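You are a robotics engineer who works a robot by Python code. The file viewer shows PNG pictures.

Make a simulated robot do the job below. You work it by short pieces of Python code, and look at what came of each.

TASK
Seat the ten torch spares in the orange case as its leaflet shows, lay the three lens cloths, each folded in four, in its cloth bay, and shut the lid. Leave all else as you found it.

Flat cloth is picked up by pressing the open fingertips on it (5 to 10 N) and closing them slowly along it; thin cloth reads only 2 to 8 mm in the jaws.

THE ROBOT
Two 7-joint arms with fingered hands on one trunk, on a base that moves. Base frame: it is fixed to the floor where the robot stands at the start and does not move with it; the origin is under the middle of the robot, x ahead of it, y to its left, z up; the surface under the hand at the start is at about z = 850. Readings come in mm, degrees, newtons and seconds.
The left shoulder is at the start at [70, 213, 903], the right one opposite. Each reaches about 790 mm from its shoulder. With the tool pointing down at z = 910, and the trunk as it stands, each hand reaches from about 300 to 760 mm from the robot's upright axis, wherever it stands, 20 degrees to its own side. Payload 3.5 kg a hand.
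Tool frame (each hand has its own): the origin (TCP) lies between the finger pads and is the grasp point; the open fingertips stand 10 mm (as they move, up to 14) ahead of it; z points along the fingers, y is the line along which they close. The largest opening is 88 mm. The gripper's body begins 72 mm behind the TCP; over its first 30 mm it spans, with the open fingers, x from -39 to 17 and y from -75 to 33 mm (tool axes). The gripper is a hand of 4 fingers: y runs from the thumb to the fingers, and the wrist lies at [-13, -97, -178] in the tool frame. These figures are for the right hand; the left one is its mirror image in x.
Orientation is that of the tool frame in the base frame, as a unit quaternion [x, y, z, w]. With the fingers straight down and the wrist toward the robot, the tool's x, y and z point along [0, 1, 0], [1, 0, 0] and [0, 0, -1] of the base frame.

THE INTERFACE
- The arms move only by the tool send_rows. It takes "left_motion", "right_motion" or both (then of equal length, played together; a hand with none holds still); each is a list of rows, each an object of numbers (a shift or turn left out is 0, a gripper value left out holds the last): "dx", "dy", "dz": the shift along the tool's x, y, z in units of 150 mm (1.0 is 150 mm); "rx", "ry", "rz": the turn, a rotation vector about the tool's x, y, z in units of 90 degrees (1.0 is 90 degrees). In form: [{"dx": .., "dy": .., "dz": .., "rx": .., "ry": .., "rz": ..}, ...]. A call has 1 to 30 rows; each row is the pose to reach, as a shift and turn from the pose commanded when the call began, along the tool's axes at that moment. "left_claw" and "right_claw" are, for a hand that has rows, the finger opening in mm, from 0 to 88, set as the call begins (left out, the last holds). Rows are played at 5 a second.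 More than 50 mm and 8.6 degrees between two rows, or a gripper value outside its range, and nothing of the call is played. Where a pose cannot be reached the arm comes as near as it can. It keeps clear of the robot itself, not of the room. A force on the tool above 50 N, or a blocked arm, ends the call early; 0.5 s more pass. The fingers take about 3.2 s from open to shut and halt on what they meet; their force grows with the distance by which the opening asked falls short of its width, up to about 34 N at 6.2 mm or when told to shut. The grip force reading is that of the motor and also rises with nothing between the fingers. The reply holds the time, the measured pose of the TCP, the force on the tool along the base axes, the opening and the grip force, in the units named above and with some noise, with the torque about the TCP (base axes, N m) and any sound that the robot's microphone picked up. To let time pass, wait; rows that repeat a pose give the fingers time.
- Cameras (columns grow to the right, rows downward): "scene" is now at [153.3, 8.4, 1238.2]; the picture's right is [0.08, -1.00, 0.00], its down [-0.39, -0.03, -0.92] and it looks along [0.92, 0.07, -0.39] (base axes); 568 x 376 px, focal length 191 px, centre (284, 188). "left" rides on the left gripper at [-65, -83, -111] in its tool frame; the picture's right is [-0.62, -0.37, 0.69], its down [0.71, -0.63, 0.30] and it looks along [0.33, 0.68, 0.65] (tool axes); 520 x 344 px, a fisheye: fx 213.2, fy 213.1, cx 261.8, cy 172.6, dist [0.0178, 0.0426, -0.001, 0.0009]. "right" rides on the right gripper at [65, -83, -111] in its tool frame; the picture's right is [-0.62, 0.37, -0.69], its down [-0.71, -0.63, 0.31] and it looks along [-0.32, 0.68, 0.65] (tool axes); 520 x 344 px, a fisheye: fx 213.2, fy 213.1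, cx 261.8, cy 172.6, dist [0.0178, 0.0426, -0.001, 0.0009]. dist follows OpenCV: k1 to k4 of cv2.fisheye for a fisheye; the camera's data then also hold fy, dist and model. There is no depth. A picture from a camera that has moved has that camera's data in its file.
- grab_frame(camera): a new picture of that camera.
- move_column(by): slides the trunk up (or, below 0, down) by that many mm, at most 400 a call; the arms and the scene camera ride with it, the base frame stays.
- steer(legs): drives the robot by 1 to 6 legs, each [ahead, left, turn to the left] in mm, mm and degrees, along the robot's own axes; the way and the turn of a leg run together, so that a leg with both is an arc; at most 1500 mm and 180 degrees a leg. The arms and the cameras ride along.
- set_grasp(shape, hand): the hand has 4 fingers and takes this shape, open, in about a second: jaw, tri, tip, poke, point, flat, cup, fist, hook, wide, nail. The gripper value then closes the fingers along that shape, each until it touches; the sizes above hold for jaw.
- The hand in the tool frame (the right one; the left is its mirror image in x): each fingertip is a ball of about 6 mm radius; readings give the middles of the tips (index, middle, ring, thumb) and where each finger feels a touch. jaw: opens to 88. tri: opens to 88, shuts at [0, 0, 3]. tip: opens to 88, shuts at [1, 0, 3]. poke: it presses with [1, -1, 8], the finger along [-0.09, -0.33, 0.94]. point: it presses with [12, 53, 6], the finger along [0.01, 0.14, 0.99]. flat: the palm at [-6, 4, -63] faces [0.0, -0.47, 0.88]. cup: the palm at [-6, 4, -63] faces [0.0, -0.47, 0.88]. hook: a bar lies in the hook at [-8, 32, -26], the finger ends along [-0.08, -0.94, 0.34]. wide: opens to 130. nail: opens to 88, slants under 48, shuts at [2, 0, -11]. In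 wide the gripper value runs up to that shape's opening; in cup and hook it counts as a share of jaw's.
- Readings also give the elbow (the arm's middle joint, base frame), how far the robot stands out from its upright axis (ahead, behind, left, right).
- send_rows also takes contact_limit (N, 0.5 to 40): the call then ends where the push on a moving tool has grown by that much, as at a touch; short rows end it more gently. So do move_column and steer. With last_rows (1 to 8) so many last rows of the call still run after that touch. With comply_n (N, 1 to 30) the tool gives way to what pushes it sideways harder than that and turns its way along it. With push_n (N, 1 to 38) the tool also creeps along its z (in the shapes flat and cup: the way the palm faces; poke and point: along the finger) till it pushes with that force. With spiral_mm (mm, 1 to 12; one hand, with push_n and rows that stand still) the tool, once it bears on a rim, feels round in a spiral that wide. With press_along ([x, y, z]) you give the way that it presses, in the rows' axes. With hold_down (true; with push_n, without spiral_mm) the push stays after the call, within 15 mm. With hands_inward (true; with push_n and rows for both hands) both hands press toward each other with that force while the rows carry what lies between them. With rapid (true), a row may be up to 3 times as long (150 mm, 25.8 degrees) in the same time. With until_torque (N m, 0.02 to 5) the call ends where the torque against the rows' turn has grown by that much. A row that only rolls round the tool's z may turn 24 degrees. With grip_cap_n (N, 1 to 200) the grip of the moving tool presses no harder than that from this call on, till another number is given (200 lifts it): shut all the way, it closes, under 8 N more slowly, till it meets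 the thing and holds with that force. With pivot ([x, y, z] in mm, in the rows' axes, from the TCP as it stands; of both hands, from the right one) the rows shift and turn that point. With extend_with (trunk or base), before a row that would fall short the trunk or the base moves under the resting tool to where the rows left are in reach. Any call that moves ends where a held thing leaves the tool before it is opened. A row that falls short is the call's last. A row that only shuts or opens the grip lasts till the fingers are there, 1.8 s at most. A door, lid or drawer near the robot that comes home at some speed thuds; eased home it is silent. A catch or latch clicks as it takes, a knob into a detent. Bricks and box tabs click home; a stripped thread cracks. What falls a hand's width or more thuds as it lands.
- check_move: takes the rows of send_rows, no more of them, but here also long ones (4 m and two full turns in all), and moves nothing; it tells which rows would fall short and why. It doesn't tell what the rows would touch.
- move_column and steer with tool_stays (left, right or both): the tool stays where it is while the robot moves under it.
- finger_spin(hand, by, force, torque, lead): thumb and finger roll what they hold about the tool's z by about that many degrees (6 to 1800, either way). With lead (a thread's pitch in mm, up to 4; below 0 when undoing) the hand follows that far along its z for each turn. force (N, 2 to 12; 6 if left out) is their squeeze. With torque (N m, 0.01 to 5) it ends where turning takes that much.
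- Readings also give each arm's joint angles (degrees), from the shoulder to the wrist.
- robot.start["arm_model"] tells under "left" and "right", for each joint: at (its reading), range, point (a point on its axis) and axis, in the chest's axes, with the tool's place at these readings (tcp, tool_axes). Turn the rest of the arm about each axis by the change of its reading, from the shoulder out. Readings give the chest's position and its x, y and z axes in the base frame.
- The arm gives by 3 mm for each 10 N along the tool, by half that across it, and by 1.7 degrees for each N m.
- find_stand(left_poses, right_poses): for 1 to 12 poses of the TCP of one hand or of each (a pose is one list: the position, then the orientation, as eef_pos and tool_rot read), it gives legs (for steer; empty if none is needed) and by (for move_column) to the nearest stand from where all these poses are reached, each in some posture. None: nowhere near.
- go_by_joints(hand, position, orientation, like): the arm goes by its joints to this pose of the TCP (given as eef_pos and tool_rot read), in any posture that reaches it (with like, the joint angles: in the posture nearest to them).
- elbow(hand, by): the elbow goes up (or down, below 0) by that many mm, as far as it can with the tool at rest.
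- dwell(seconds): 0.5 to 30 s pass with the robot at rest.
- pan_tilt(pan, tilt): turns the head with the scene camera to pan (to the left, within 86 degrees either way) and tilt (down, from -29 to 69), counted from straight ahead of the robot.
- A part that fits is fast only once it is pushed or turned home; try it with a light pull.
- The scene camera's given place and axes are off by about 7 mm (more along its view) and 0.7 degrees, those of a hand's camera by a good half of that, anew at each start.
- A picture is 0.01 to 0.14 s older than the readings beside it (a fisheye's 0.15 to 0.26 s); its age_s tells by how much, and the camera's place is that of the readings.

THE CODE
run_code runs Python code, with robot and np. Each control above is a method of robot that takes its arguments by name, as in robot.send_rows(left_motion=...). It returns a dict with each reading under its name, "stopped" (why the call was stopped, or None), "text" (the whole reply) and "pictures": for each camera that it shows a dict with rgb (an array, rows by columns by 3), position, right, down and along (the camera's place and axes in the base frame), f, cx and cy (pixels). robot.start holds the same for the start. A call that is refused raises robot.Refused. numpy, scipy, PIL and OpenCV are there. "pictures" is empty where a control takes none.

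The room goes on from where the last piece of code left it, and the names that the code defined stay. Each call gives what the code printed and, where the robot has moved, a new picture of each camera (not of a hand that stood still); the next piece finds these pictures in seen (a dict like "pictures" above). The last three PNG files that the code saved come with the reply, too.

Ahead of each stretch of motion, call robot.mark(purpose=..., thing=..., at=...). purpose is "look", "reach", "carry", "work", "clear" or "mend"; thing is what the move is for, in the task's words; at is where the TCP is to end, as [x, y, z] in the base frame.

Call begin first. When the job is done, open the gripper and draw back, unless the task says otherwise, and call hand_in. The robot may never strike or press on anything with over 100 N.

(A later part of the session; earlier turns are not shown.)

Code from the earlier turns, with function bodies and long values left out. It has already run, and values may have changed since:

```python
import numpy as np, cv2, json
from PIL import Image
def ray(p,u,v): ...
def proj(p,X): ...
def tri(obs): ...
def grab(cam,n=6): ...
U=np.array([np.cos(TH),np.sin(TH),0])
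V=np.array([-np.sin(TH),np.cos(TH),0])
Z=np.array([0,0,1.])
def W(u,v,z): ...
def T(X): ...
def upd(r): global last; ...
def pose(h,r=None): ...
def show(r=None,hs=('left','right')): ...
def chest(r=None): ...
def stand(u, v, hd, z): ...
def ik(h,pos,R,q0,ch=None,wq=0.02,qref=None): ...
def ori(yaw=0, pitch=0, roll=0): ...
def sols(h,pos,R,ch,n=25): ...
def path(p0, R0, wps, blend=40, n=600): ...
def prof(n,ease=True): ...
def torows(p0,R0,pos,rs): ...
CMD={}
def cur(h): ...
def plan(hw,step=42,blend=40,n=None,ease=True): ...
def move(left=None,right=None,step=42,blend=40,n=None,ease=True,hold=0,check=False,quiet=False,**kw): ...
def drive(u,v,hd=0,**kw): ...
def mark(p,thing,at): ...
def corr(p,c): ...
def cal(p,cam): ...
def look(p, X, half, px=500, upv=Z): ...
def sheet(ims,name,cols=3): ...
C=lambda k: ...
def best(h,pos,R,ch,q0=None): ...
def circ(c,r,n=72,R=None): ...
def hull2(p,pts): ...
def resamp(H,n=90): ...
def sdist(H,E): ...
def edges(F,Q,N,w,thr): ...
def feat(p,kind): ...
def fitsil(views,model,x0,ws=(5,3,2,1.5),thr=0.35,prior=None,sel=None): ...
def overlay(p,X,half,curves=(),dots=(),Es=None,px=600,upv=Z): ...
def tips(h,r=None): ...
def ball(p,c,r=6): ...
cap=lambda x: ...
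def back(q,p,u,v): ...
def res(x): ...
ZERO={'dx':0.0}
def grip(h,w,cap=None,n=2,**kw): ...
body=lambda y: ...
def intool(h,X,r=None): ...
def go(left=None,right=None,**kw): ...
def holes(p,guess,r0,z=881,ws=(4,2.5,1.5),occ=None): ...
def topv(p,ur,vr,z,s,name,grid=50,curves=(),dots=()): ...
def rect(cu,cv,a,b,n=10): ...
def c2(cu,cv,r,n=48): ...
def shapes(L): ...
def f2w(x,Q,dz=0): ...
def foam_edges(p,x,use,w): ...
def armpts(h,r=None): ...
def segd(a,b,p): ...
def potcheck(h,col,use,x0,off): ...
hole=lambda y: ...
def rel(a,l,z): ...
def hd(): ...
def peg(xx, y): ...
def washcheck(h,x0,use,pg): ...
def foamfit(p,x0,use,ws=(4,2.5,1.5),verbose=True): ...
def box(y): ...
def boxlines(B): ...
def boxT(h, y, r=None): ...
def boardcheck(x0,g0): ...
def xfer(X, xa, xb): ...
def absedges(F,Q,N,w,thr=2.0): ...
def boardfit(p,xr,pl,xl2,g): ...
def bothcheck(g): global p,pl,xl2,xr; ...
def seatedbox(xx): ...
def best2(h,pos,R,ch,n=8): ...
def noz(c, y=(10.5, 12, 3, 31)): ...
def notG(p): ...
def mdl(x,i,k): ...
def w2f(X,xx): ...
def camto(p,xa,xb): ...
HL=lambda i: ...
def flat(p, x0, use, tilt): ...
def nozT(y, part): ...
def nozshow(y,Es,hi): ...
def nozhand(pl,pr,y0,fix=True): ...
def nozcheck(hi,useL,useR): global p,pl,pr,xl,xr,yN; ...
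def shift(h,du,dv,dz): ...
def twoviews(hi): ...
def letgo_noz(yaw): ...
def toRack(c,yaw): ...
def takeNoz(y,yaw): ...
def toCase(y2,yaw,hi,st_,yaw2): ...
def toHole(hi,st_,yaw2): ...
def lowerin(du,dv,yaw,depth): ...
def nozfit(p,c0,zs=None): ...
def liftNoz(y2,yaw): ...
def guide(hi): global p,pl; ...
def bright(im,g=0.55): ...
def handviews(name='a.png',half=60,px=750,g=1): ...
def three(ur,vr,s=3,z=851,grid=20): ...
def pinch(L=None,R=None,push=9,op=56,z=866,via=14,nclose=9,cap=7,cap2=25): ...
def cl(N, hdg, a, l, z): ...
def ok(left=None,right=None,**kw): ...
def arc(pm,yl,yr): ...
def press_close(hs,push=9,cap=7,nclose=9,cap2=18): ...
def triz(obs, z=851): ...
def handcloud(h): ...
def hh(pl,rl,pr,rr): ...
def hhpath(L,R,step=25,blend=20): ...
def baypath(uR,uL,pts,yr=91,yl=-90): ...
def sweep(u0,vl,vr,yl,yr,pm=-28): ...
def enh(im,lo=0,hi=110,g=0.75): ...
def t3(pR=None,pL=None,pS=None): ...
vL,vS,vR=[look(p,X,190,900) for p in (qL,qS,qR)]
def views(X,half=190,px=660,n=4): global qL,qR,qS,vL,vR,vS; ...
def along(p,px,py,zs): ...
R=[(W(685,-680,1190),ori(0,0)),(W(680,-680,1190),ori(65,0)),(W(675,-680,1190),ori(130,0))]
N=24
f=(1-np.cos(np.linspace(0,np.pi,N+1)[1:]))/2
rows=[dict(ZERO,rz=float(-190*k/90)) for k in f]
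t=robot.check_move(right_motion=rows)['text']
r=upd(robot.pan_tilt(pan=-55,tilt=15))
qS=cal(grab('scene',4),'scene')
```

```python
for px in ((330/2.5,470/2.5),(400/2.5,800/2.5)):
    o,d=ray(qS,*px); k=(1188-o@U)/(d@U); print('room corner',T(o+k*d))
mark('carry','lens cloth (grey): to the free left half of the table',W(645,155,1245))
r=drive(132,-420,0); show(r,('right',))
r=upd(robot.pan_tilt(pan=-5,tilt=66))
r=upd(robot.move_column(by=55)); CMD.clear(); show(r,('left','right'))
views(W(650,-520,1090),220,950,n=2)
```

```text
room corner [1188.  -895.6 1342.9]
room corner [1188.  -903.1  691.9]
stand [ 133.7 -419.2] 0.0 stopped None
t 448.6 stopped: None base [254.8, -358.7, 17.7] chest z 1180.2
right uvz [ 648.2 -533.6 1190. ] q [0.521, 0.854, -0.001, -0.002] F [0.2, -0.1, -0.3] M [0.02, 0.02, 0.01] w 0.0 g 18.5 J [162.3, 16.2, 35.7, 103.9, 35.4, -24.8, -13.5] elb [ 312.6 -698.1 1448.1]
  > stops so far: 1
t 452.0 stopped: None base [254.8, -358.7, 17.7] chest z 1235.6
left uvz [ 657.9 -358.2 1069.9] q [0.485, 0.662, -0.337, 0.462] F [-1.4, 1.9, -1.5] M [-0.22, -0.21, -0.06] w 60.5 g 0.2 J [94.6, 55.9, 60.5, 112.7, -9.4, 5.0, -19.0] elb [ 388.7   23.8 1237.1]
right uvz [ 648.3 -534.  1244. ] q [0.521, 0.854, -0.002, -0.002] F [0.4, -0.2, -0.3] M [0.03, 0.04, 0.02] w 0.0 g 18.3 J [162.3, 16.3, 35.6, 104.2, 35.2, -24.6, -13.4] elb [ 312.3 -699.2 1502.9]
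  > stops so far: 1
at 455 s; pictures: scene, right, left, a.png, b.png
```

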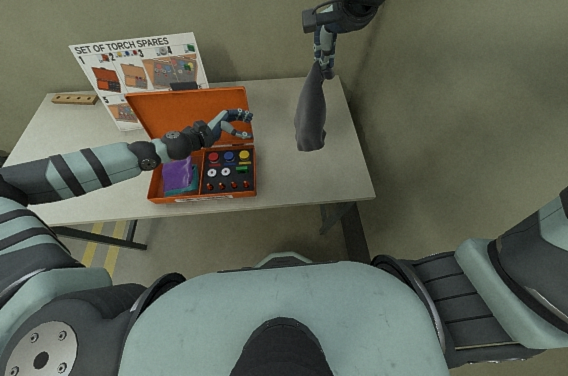

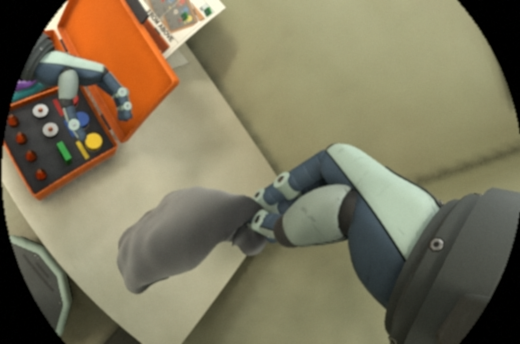

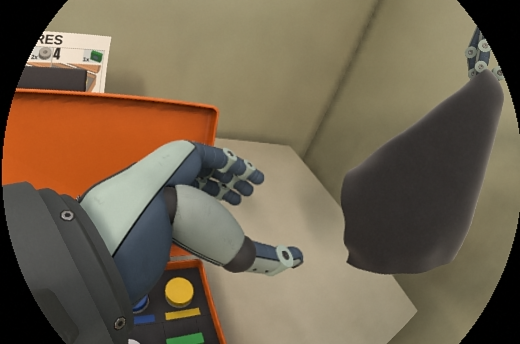

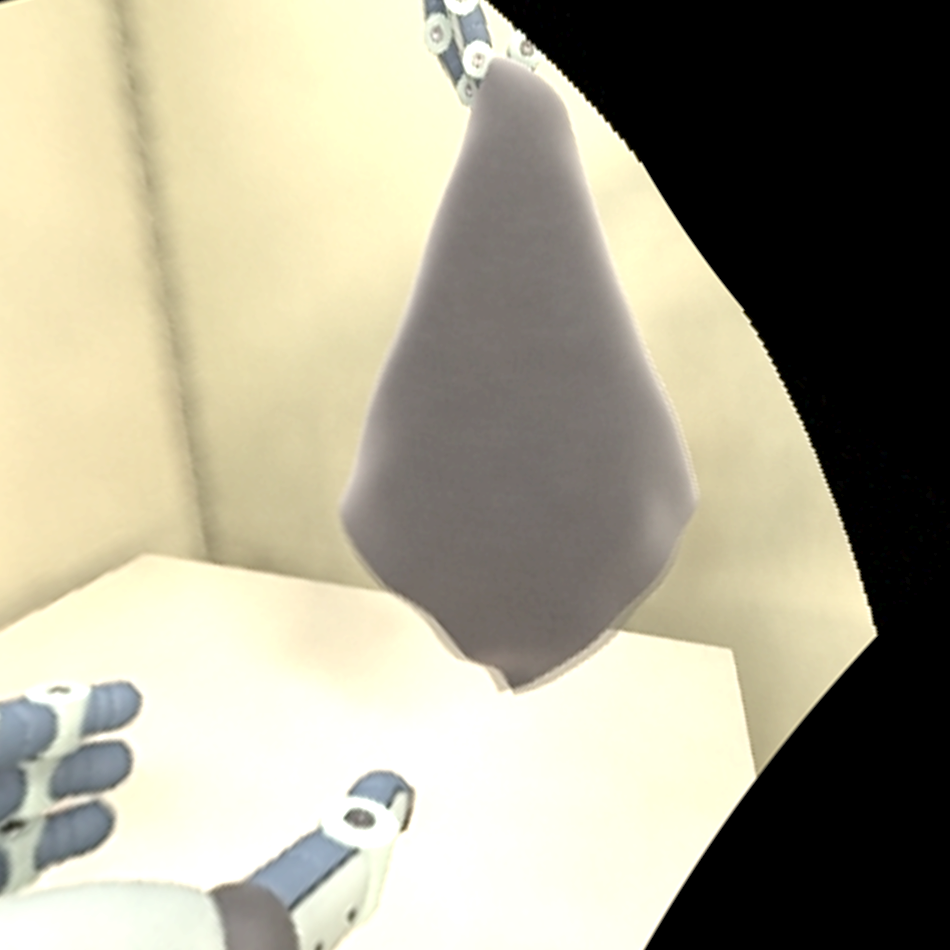

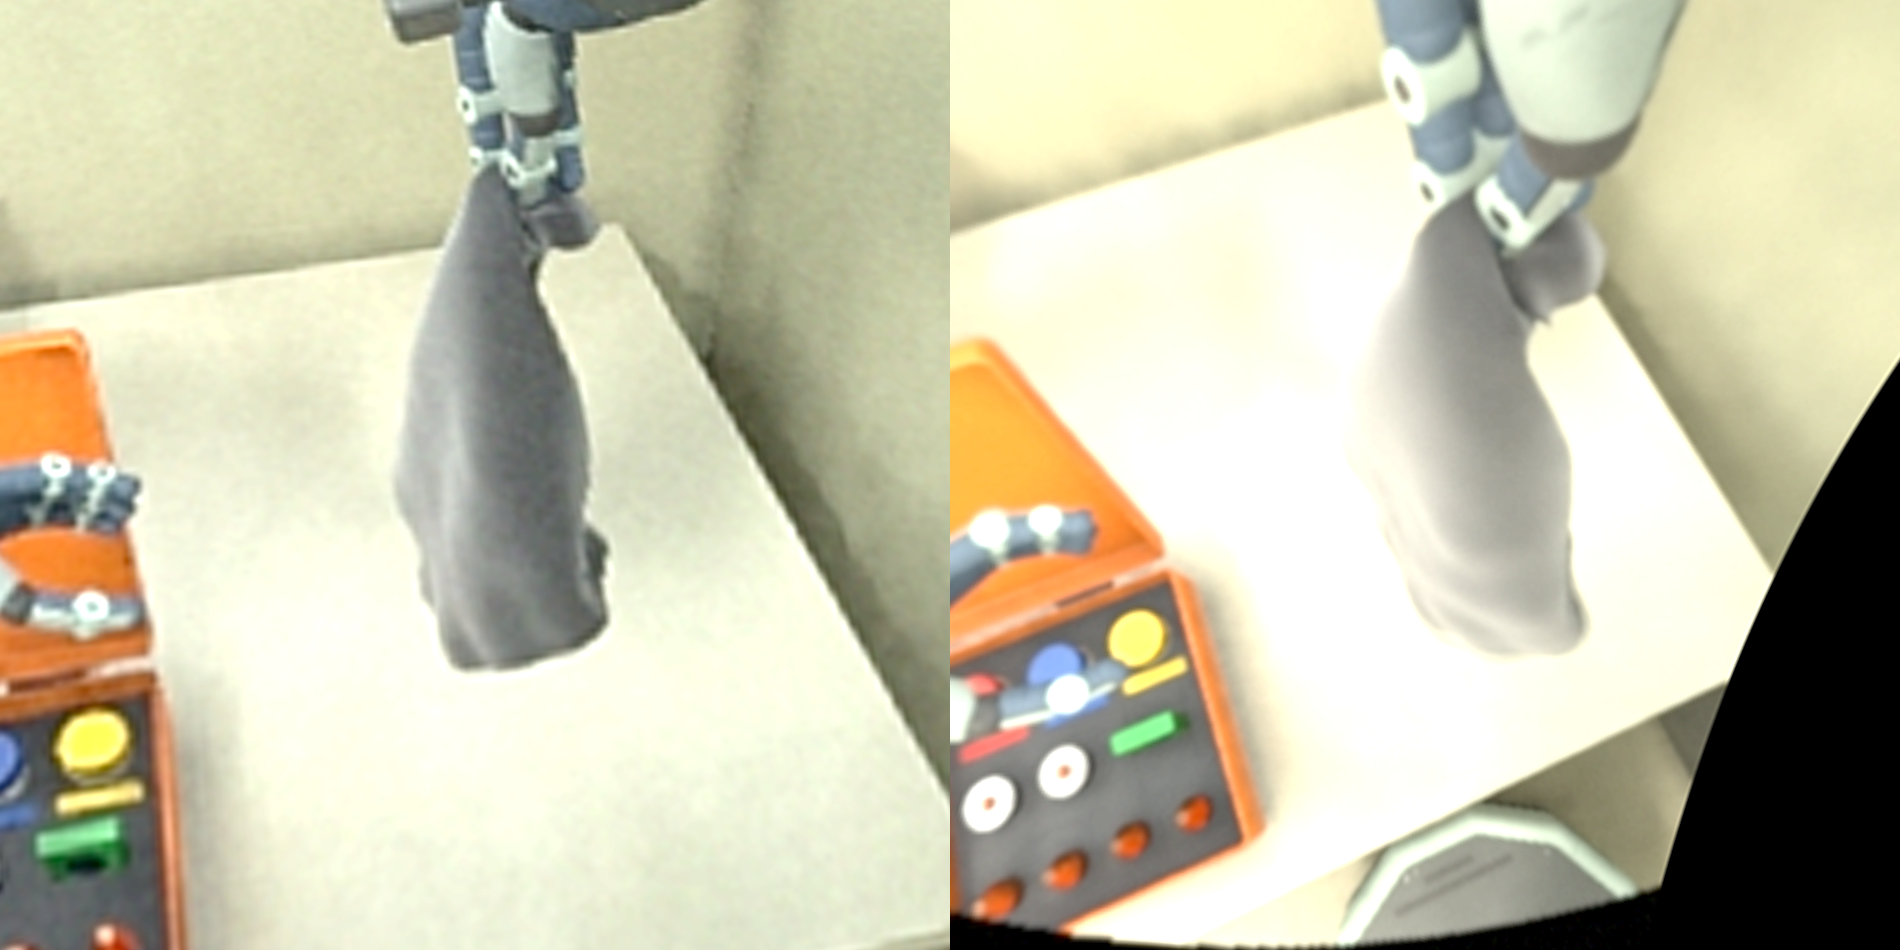

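```python
r=drive(140,275,0); show(r,('left','right'))
p0=pose('right')[0]
R=[(p0,ori(70,0)),(p0,ori(130,0))]
print(ok(None,R,step=44))
mark('work','lens cloth (grey): turn its corner to the left hand',p0)
r=go(right=R,step=44)
views(p0-150*Z,190,950,n=2)
```

```text
stand [136.8 271.7] 0.0 stopped None
t 459.1 stopped: None base [47.7, 300.4, 17.7] chest z 1235.8
left uvz [ 661.   331.6 1071.1] q [0.486, 0.662, -0.336, 0.461] F [-1.4, 2.1, -1.5] M [-0.22, -0.19, -0.09] w 60.5 g 0.0 J [94.7, 56.0, 60.5, 112.8, -9.3, 5.0, -19.0] elb [ 392.   715.5 1237. ]
right uvz [ 651.5  155.8 1245.6] q [0.521, 0.854, 0.0, -0.002] F [0.5, -0.1, 0.0] M [0.02, 0.06, 0.02] w 0.0 g 18.1 J [162.4, 16.3, 35.6, 104.1, 35.2, -24.8, -13.4] elb [ 316.6   -7.5 1502.9]
  > stops so far: 1
['every row is in reach']
t 464.5 stopped: None base [47.8, 300.4, 17.7] chest z 1235.3
right uvz [ 652.3  157.4 1245.9] q [-0.482, 0.876, 0.0, -0.001] F [0.3, 0.0, -0.3] M [0.0, 0.05, 0.0] w 0.0 g 17.9 J [131.3, 15.2, 37.4, 55.6, -8.9, -99.8, -98.8] elb [ 439.4   -1.7 1409. ]
  > right joints allow a turn about the tool's z of: [190.0, -20.0]
  > stops so far: 1
at 466 s; pictures: scene, right, left, a.png, b.png
```

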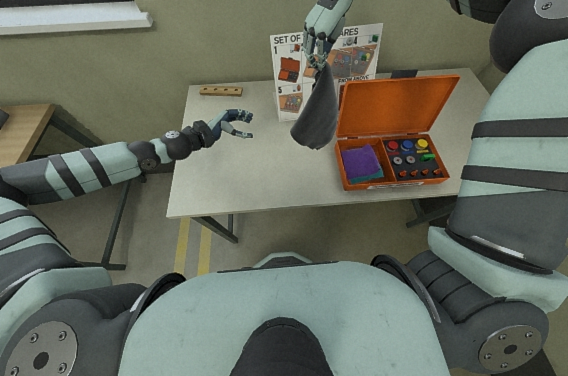

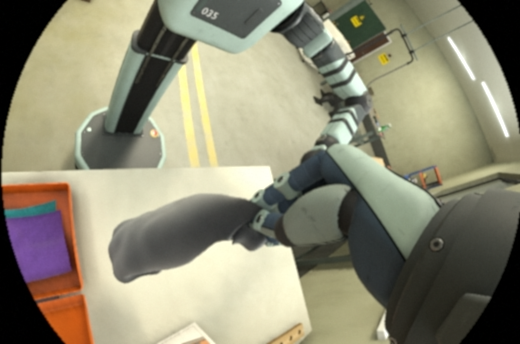

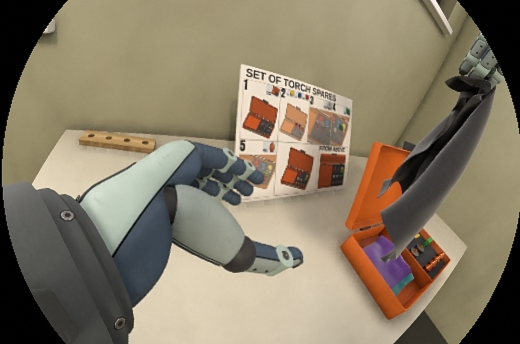

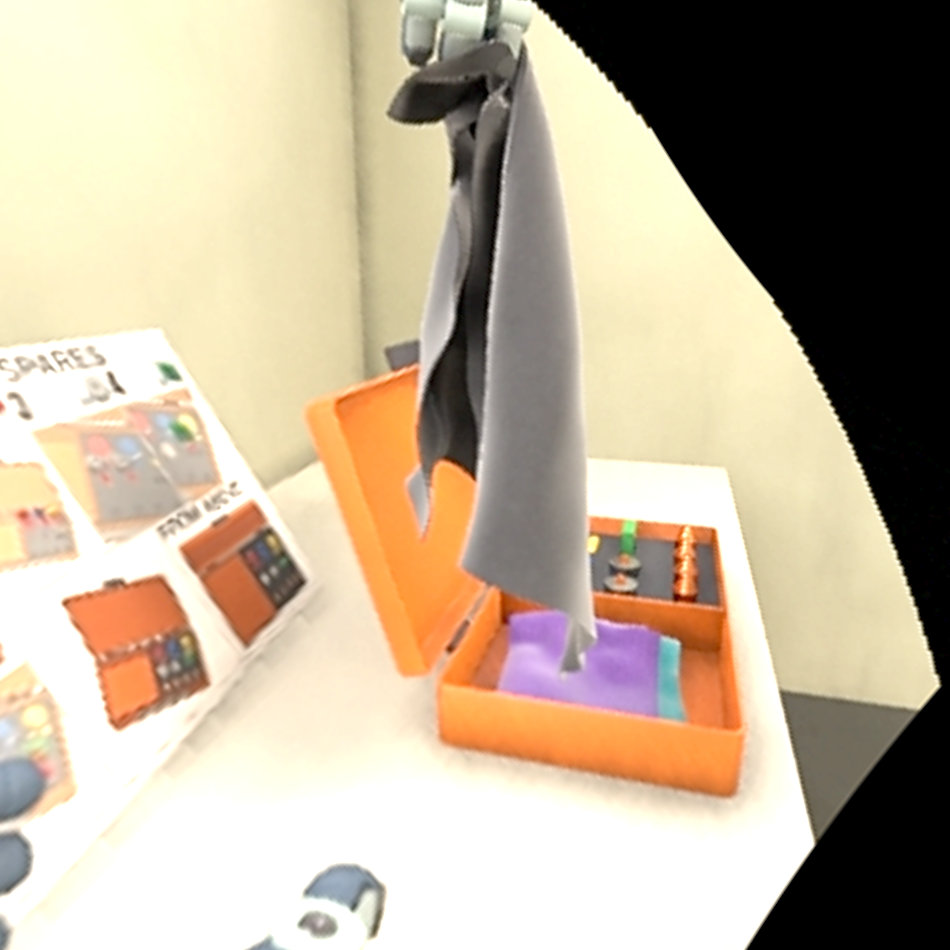

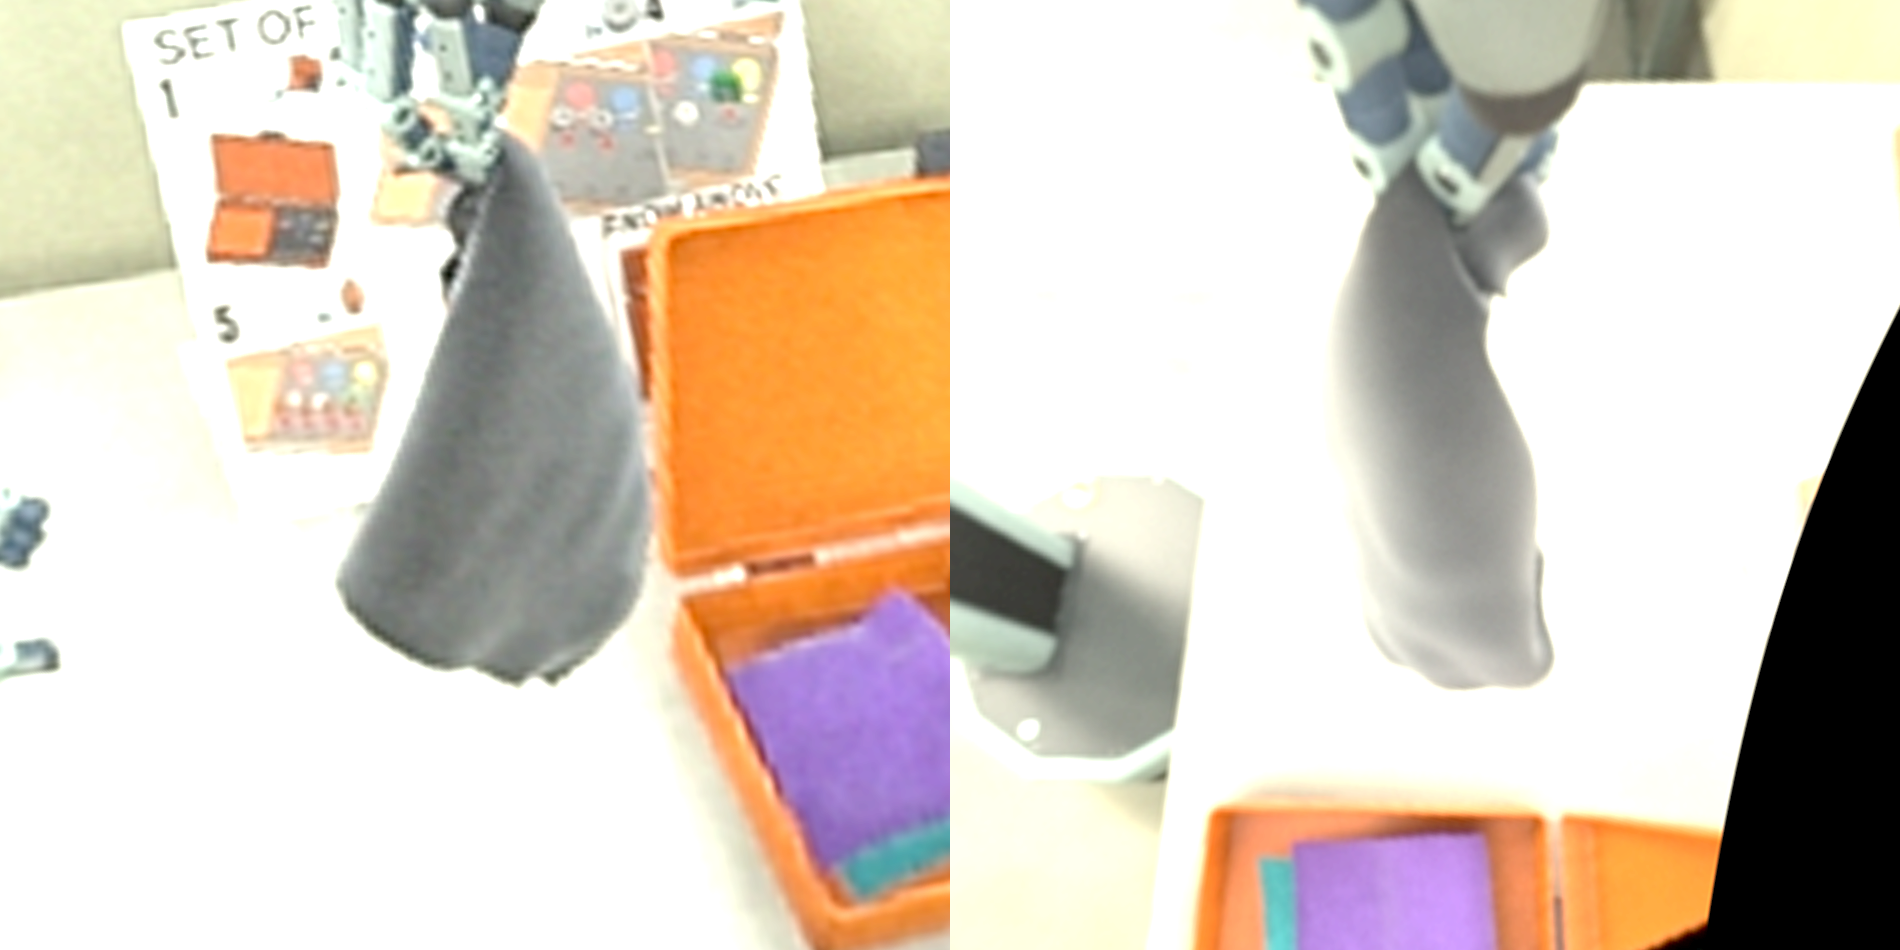

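```python
Xc=pose('right')[0]-170*Z
ims=[]
for i in range(3):
    p=cal(grab('left',2),'left'); ims.append(enh(look(p,Xc,100,640)['rgb'],0,200))
sheet(ims,'c.png',3)
views(Xc,110,950,n=4)
Image.fromarray(enh(vL['rgb'],0,200)).save('a.png')
```

```text
at 466 s; pictures: c.png, b.png, a.png
```

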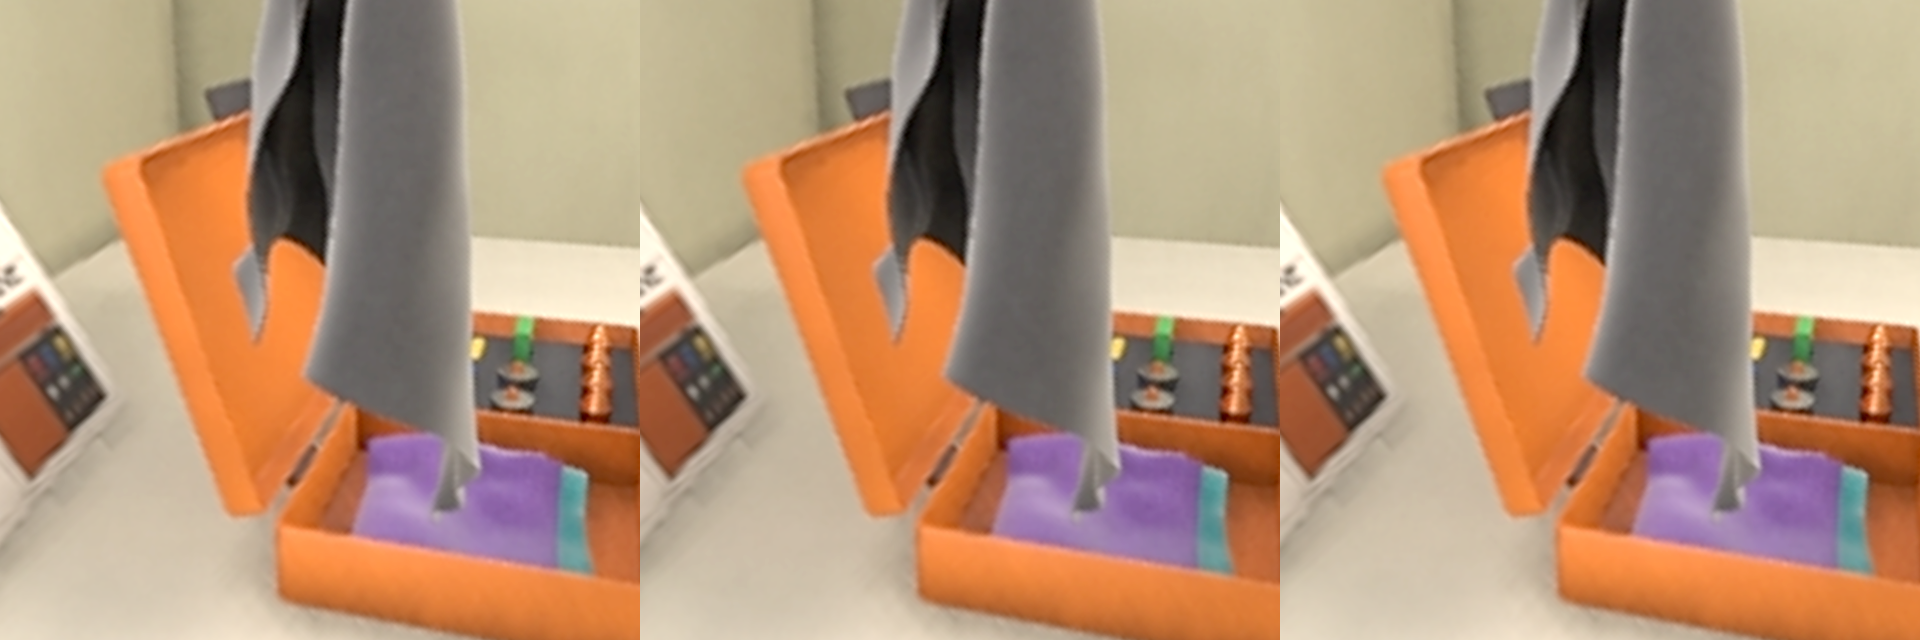

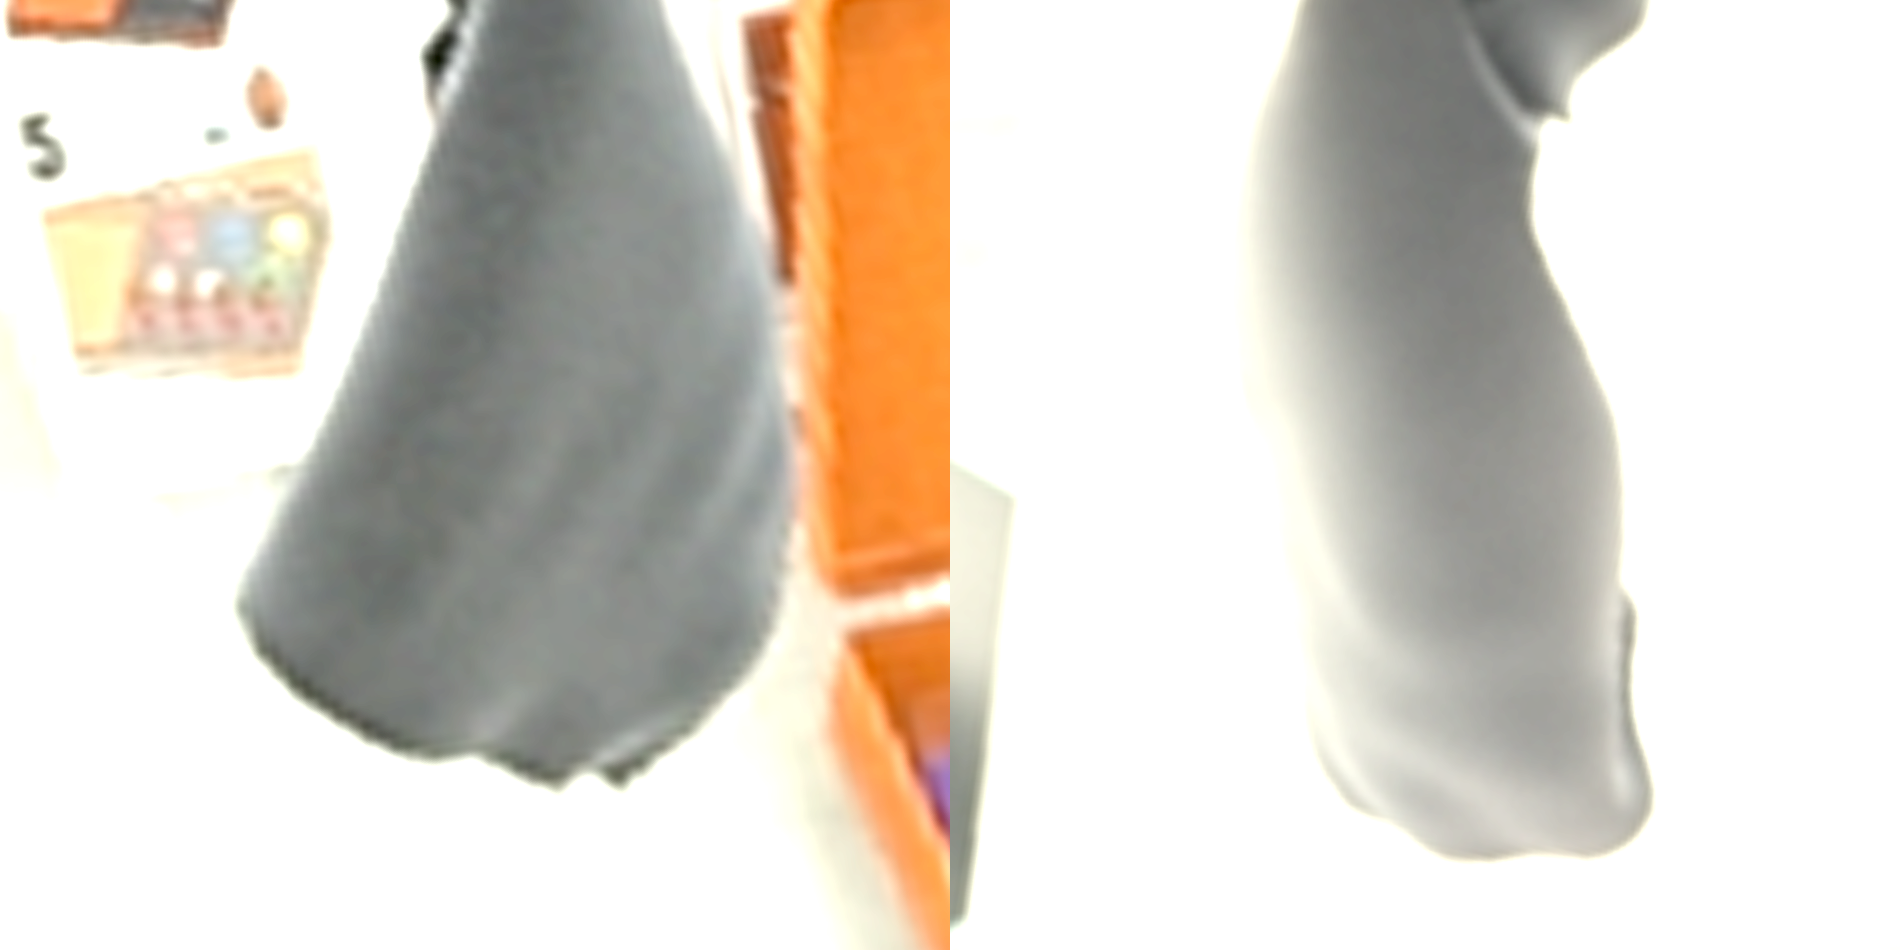

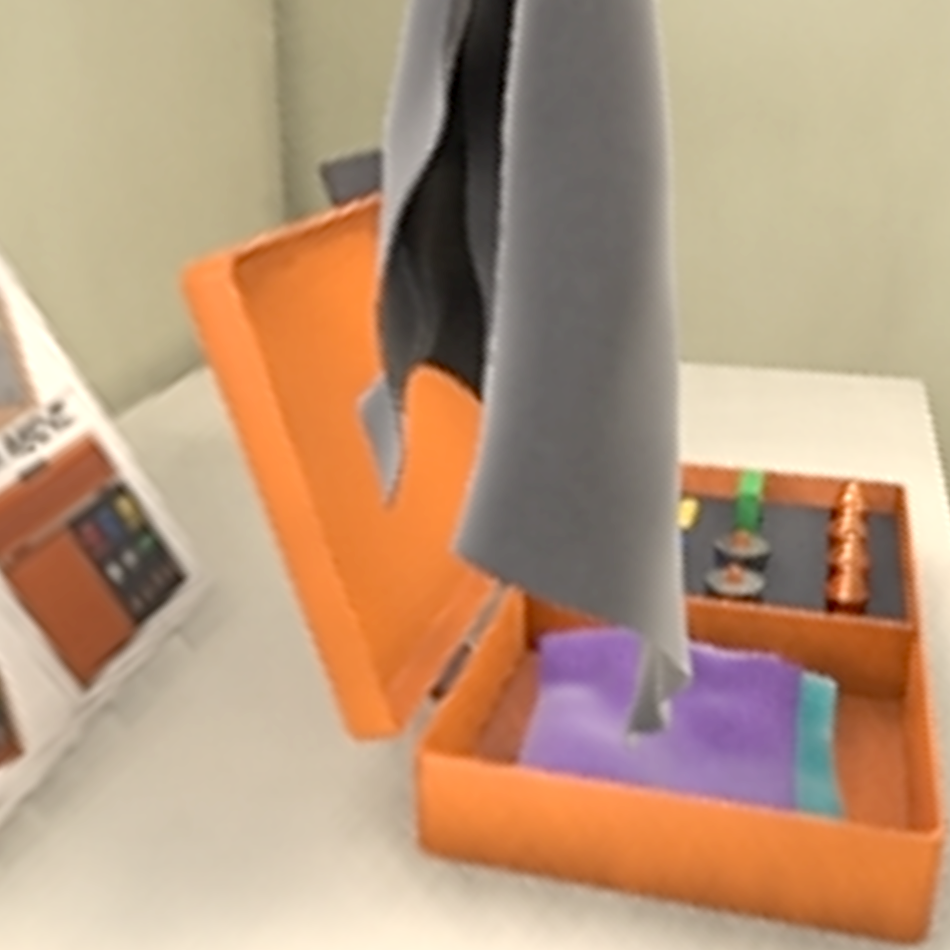

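```python
print('roll',t3(None,(455,550),(238,603)), 'bottom',t3(None,(633,742),(620,785)))
o,d=ray(vL,388,505)
for v in (220,200,180,160,140): print(T(o+d*(v-o@V)/(d@V)))
vL0=vL
L=[(W(712,285,1068),ori(-5,0,-78))]
mark('reach','lens cloth (grey): second corner',W(695,170,1075))
r=go(left=L,step=22,left_claw=36)
views(W(690,170,1080),90,950,n=4)
Image.fromarray(enh(vL['rgb'],0,200)).save('a.png')
```

```text
roll (array([ 633.8,  217.7, 1079.4]), [6.5, 6.5]) bottom (array([616.3, 130.1, 994.1]), [0.1, 0.1])
[ 650.4  220.  1092.1]
[ 657.9  200.  1083.8]
[ 665.5  180.  1075.5]
[ 673.   160.  1067.1]
[ 680.6  140.  1058.8]
t 467.7 stopped: None base [47.8, 300.4, 17.7] chest z 1235.3
left uvz [ 711.9  286.3 1067.6] q [0.484, 0.609, -0.393, 0.49] F [-1.8, 2.4, -1.6] M [-0.21, -0.19, -0.04] w 36.5 g 0.1 J [87.4, 42.4, 64.2, 93.8, -17.2, -5.7, -12.2] elb [ 441.   664.5 1212. ]
  > left joints allow a turn about the tool's z of: [70.0, -130.0]
  > stops so far: 1
at 468 s; pictures: scene, left, b.png, a.png
```

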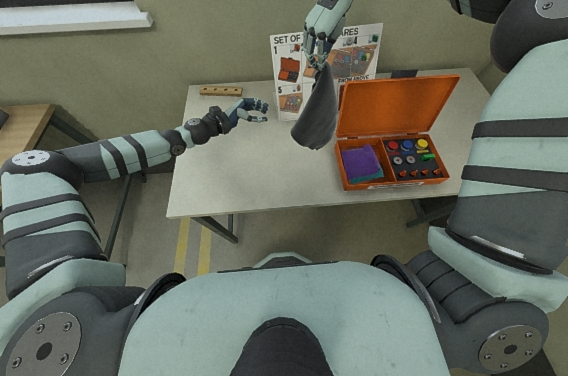

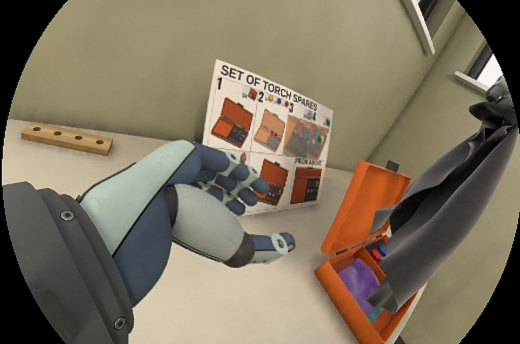

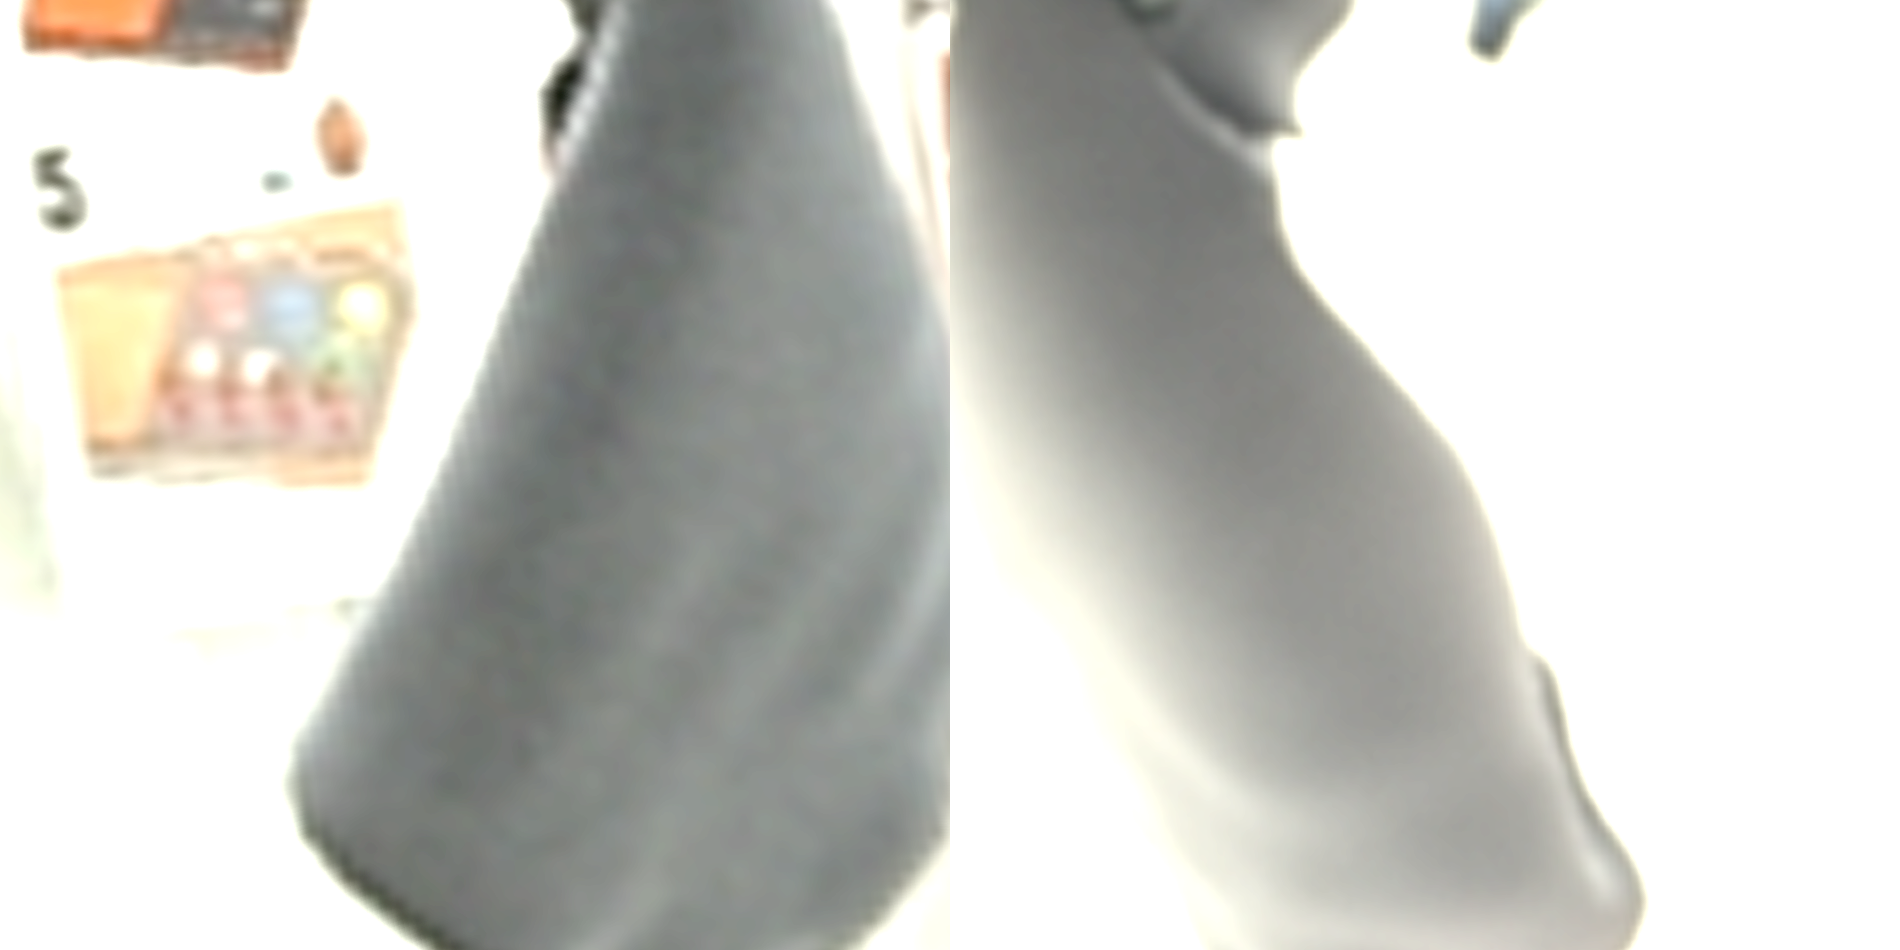

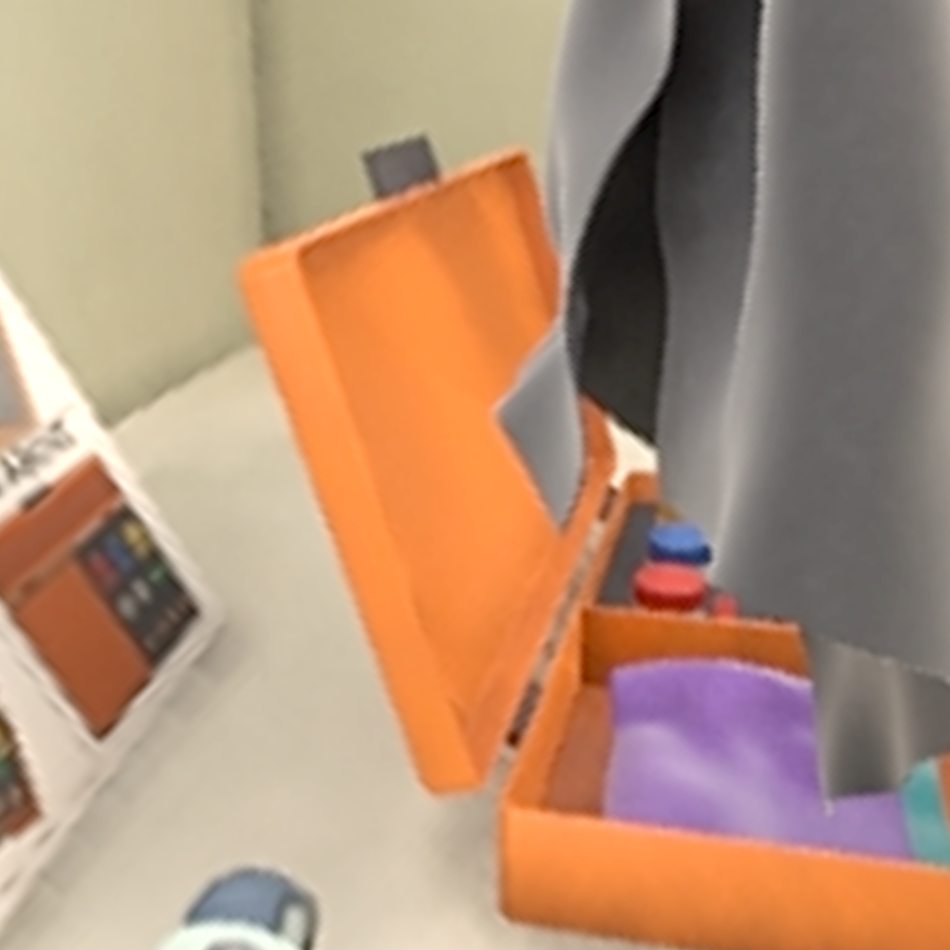

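```python
def t2(a,b):
    X,e=tri([(vL0,*a),(vL,*b)]); return T(X),e
print('A',t2((388,505),(562,532)))
print('P',t2((358,400),(497,410)))
print('edge kink',t2((404,415),(582,440)))
print('edge top',t2((445,120),(670,60)))
print('bottom',t2((633,742),(828,812)))
print('inner corner',t2((455,550),(700,592)))
print(T(vL0['position']),T(vL['position']))
```

```text
A (array([ 676. ,  152.1, 1063.3]), [0.5, 0.5])
P (array([ 698.6,  113. , 1076.9]), [0.7, 0.7])
edge kink (array([ 673.2,  147.5, 1083.5]), [2.1, 2.1])
edge top (array([ 658.1,  159.8, 1154.8]), [0.2, 0.2])
bottom (array([616.5, 130.6, 992.9]), [1.4, 1.4])
inner corner (array([ 645.5,  195.3, 1072.7]), [0.8, 0.8])
[ 577.9  412.4 1172.3] [ 637.   386.4 1157.4]
at 468 s; pictures: none, as the robot has not moved
```

```python
L=[(W(696,220,1079),ori(-10,0,-80)),(W(682,176,1082),ori(-10,0,-80))]
r=go(left=L,step=18,blend=15,left_claw=32)
qL=cal(grab('left',4),'left')
Image.fromarray(enh(overlay(qL,W(678,160,1078),60,dots=[W(676,152,1063),W(673,147.5,1083.5),W(698.6,113,1077)],px=950),0,200)).save('a.png')
print([T(t) for t in tips('left')])
```

```text
t 469.7 stopped: None base [47.8, 300.4, 17.7] chest z 1235.6
left uvz [ 681.8  175.5 1082.4] q [0.505, 0.575, -0.424, 0.484] F [-2.0, 2.3, -1.6] M [-0.22, -0.16, 0.03] w 32.9 g 0.1 J [85.5, 29.2, 68.2, 93.5, -16.1, 1.7, -11.4] elb [ 475.2  605.3 1204. ]
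  > left joints allow a turn about the tool's z of: [80.0, -130.0]
  > stops so far: 1
[array([ 702.3,  167.3, 1087. ]), array([ 703.2,  170.9, 1073.2]), array([ 705.5,  174.4, 1059.9]), array([ 658.9,  177.1, 1081.7])]
at 470 s; pictures: scene, left, a.png
```

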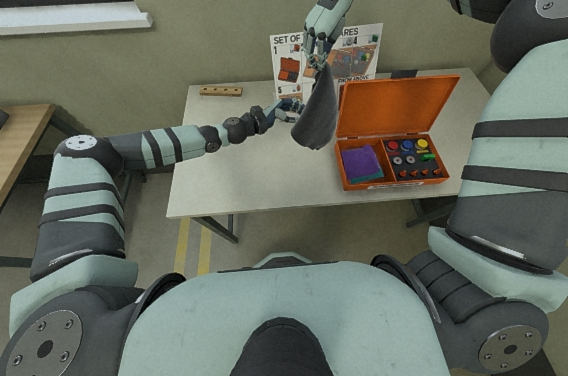

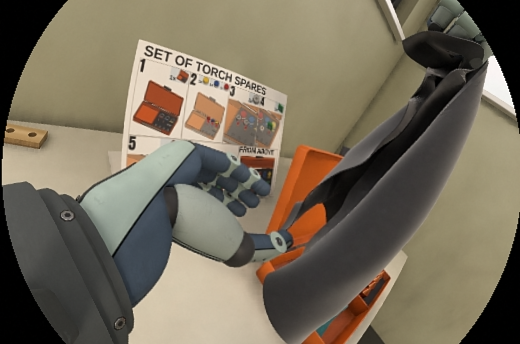

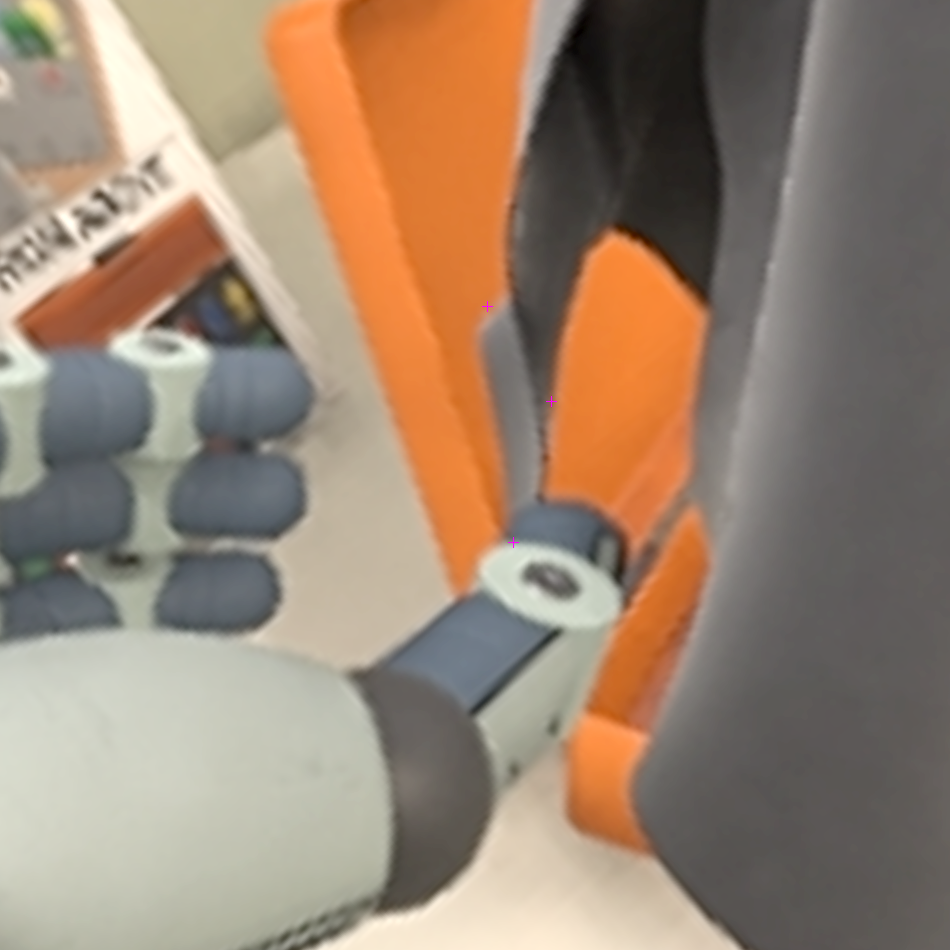

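```python
v3=look(qL,W(678,160,1078),60,950)
for a,b in [((657,440),(708,300)),((657,440),(700,400)),((662,300),(712,200)),((700,592),(692,505))]:
    X,e=tri([(vL,*a),(v3,*b)]); print(T(X),e)
for px in ((708,320),(698,420),(692,505)):
    o,d=ray(v3,*px); print([T(o+d*(v-o@V)/(d@V)).round().tolist() for v in (190,170,150,130)])
for px in ((657,300),(657,450),(680,520)):
    o,d=ray(vL,*px); print([T(o+d*(v-o@V)/(d@V)).round().tolist() for v in (190,170,150,130)])
```

```text
[ 667.5   83.2 1066.6] [5.6, 5.6]
[ 660.1  123.1 1074.7] [0.2, 0.2]
[ 660.1  128.  1106.6] [0.3, 0.3]
[ 655.8  114.  1042.5] [9.3, 9.3]
[[642.0, 190.0, 1120.0], [648.0, 170.0, 1111.0], [653.0, 150.0, 1101.0], [658.0, 130.0, 1091.0]]
[[642.0, 190.0, 1111.0], [648.0, 170.0, 1099.0], [653.0, 150.0, 1087.0], [658.0, 130.0, 1075.0]]
[[642.0, 190.0, 1102.0], [647.0, 170.0, 1089.0], [652.0, 150.0, 1075.0], [658.0, 130.0, 1061.0]]
[[655.0, 190.0, 1119.0], [657.0, 170.0, 1115.0], [659.0, 150.0, 1111.0], [661.0, 130.0, 1107.0]]
[[654.0, 190.0, 1094.0], [656.0, 170.0, 1088.0], [658.0, 150.0, 1081.0], [660.0, 130.0, 1075.0]]
[[650.0, 190.0, 1082.0], [651.0, 170.0, 1074.0], [652.0, 150.0, 1067.0], [654.0, 130.0, 1059.0]]
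at 470 s; pictures: none, as the robot has not moved
```

```python
L=[(W(685,152,1082),ori(-8,0,-80)),(W(690,132,1082),ori(-3,0,-80))]
r=go(left=L,step=8,blend=8)
qL=cal(grab('left',4),'left')
im1=enh(look(qL,W(685,135,1082),60,950)['rgb'],0,200)
Image.fromarray(im1).save('a.png')
print([T(t) for t in tips('left')])
```

```text
t 471.6 stopped: None base [47.8, 300.4, 17.7] chest z 1235.6
left uvz [ 690.4  132.  1082.1] q [0.467, 0.607, -0.391, 0.51] F [-1.8, 2.5, -1.6] M [-0.2, -0.17, -0.06] w 32.9 g 0.1 J [84.2, 21.8, 69.7, 92.6, -16.0, 15.7, -10.8] elb [ 487.9  568.5 1197. ]
  > left joints allow a turn about the tool's z of: [70.0, -130.0]
  > stops so far: 1
[array([ 711.8,  126.5, 1086.7]), array([ 712.2,  130.3, 1072.9]), array([ 714.1,  134.1, 1059.6]), array([ 667.4,  130.6, 1081.4])]
at 472 s; pictures: scene, left, a.png
```

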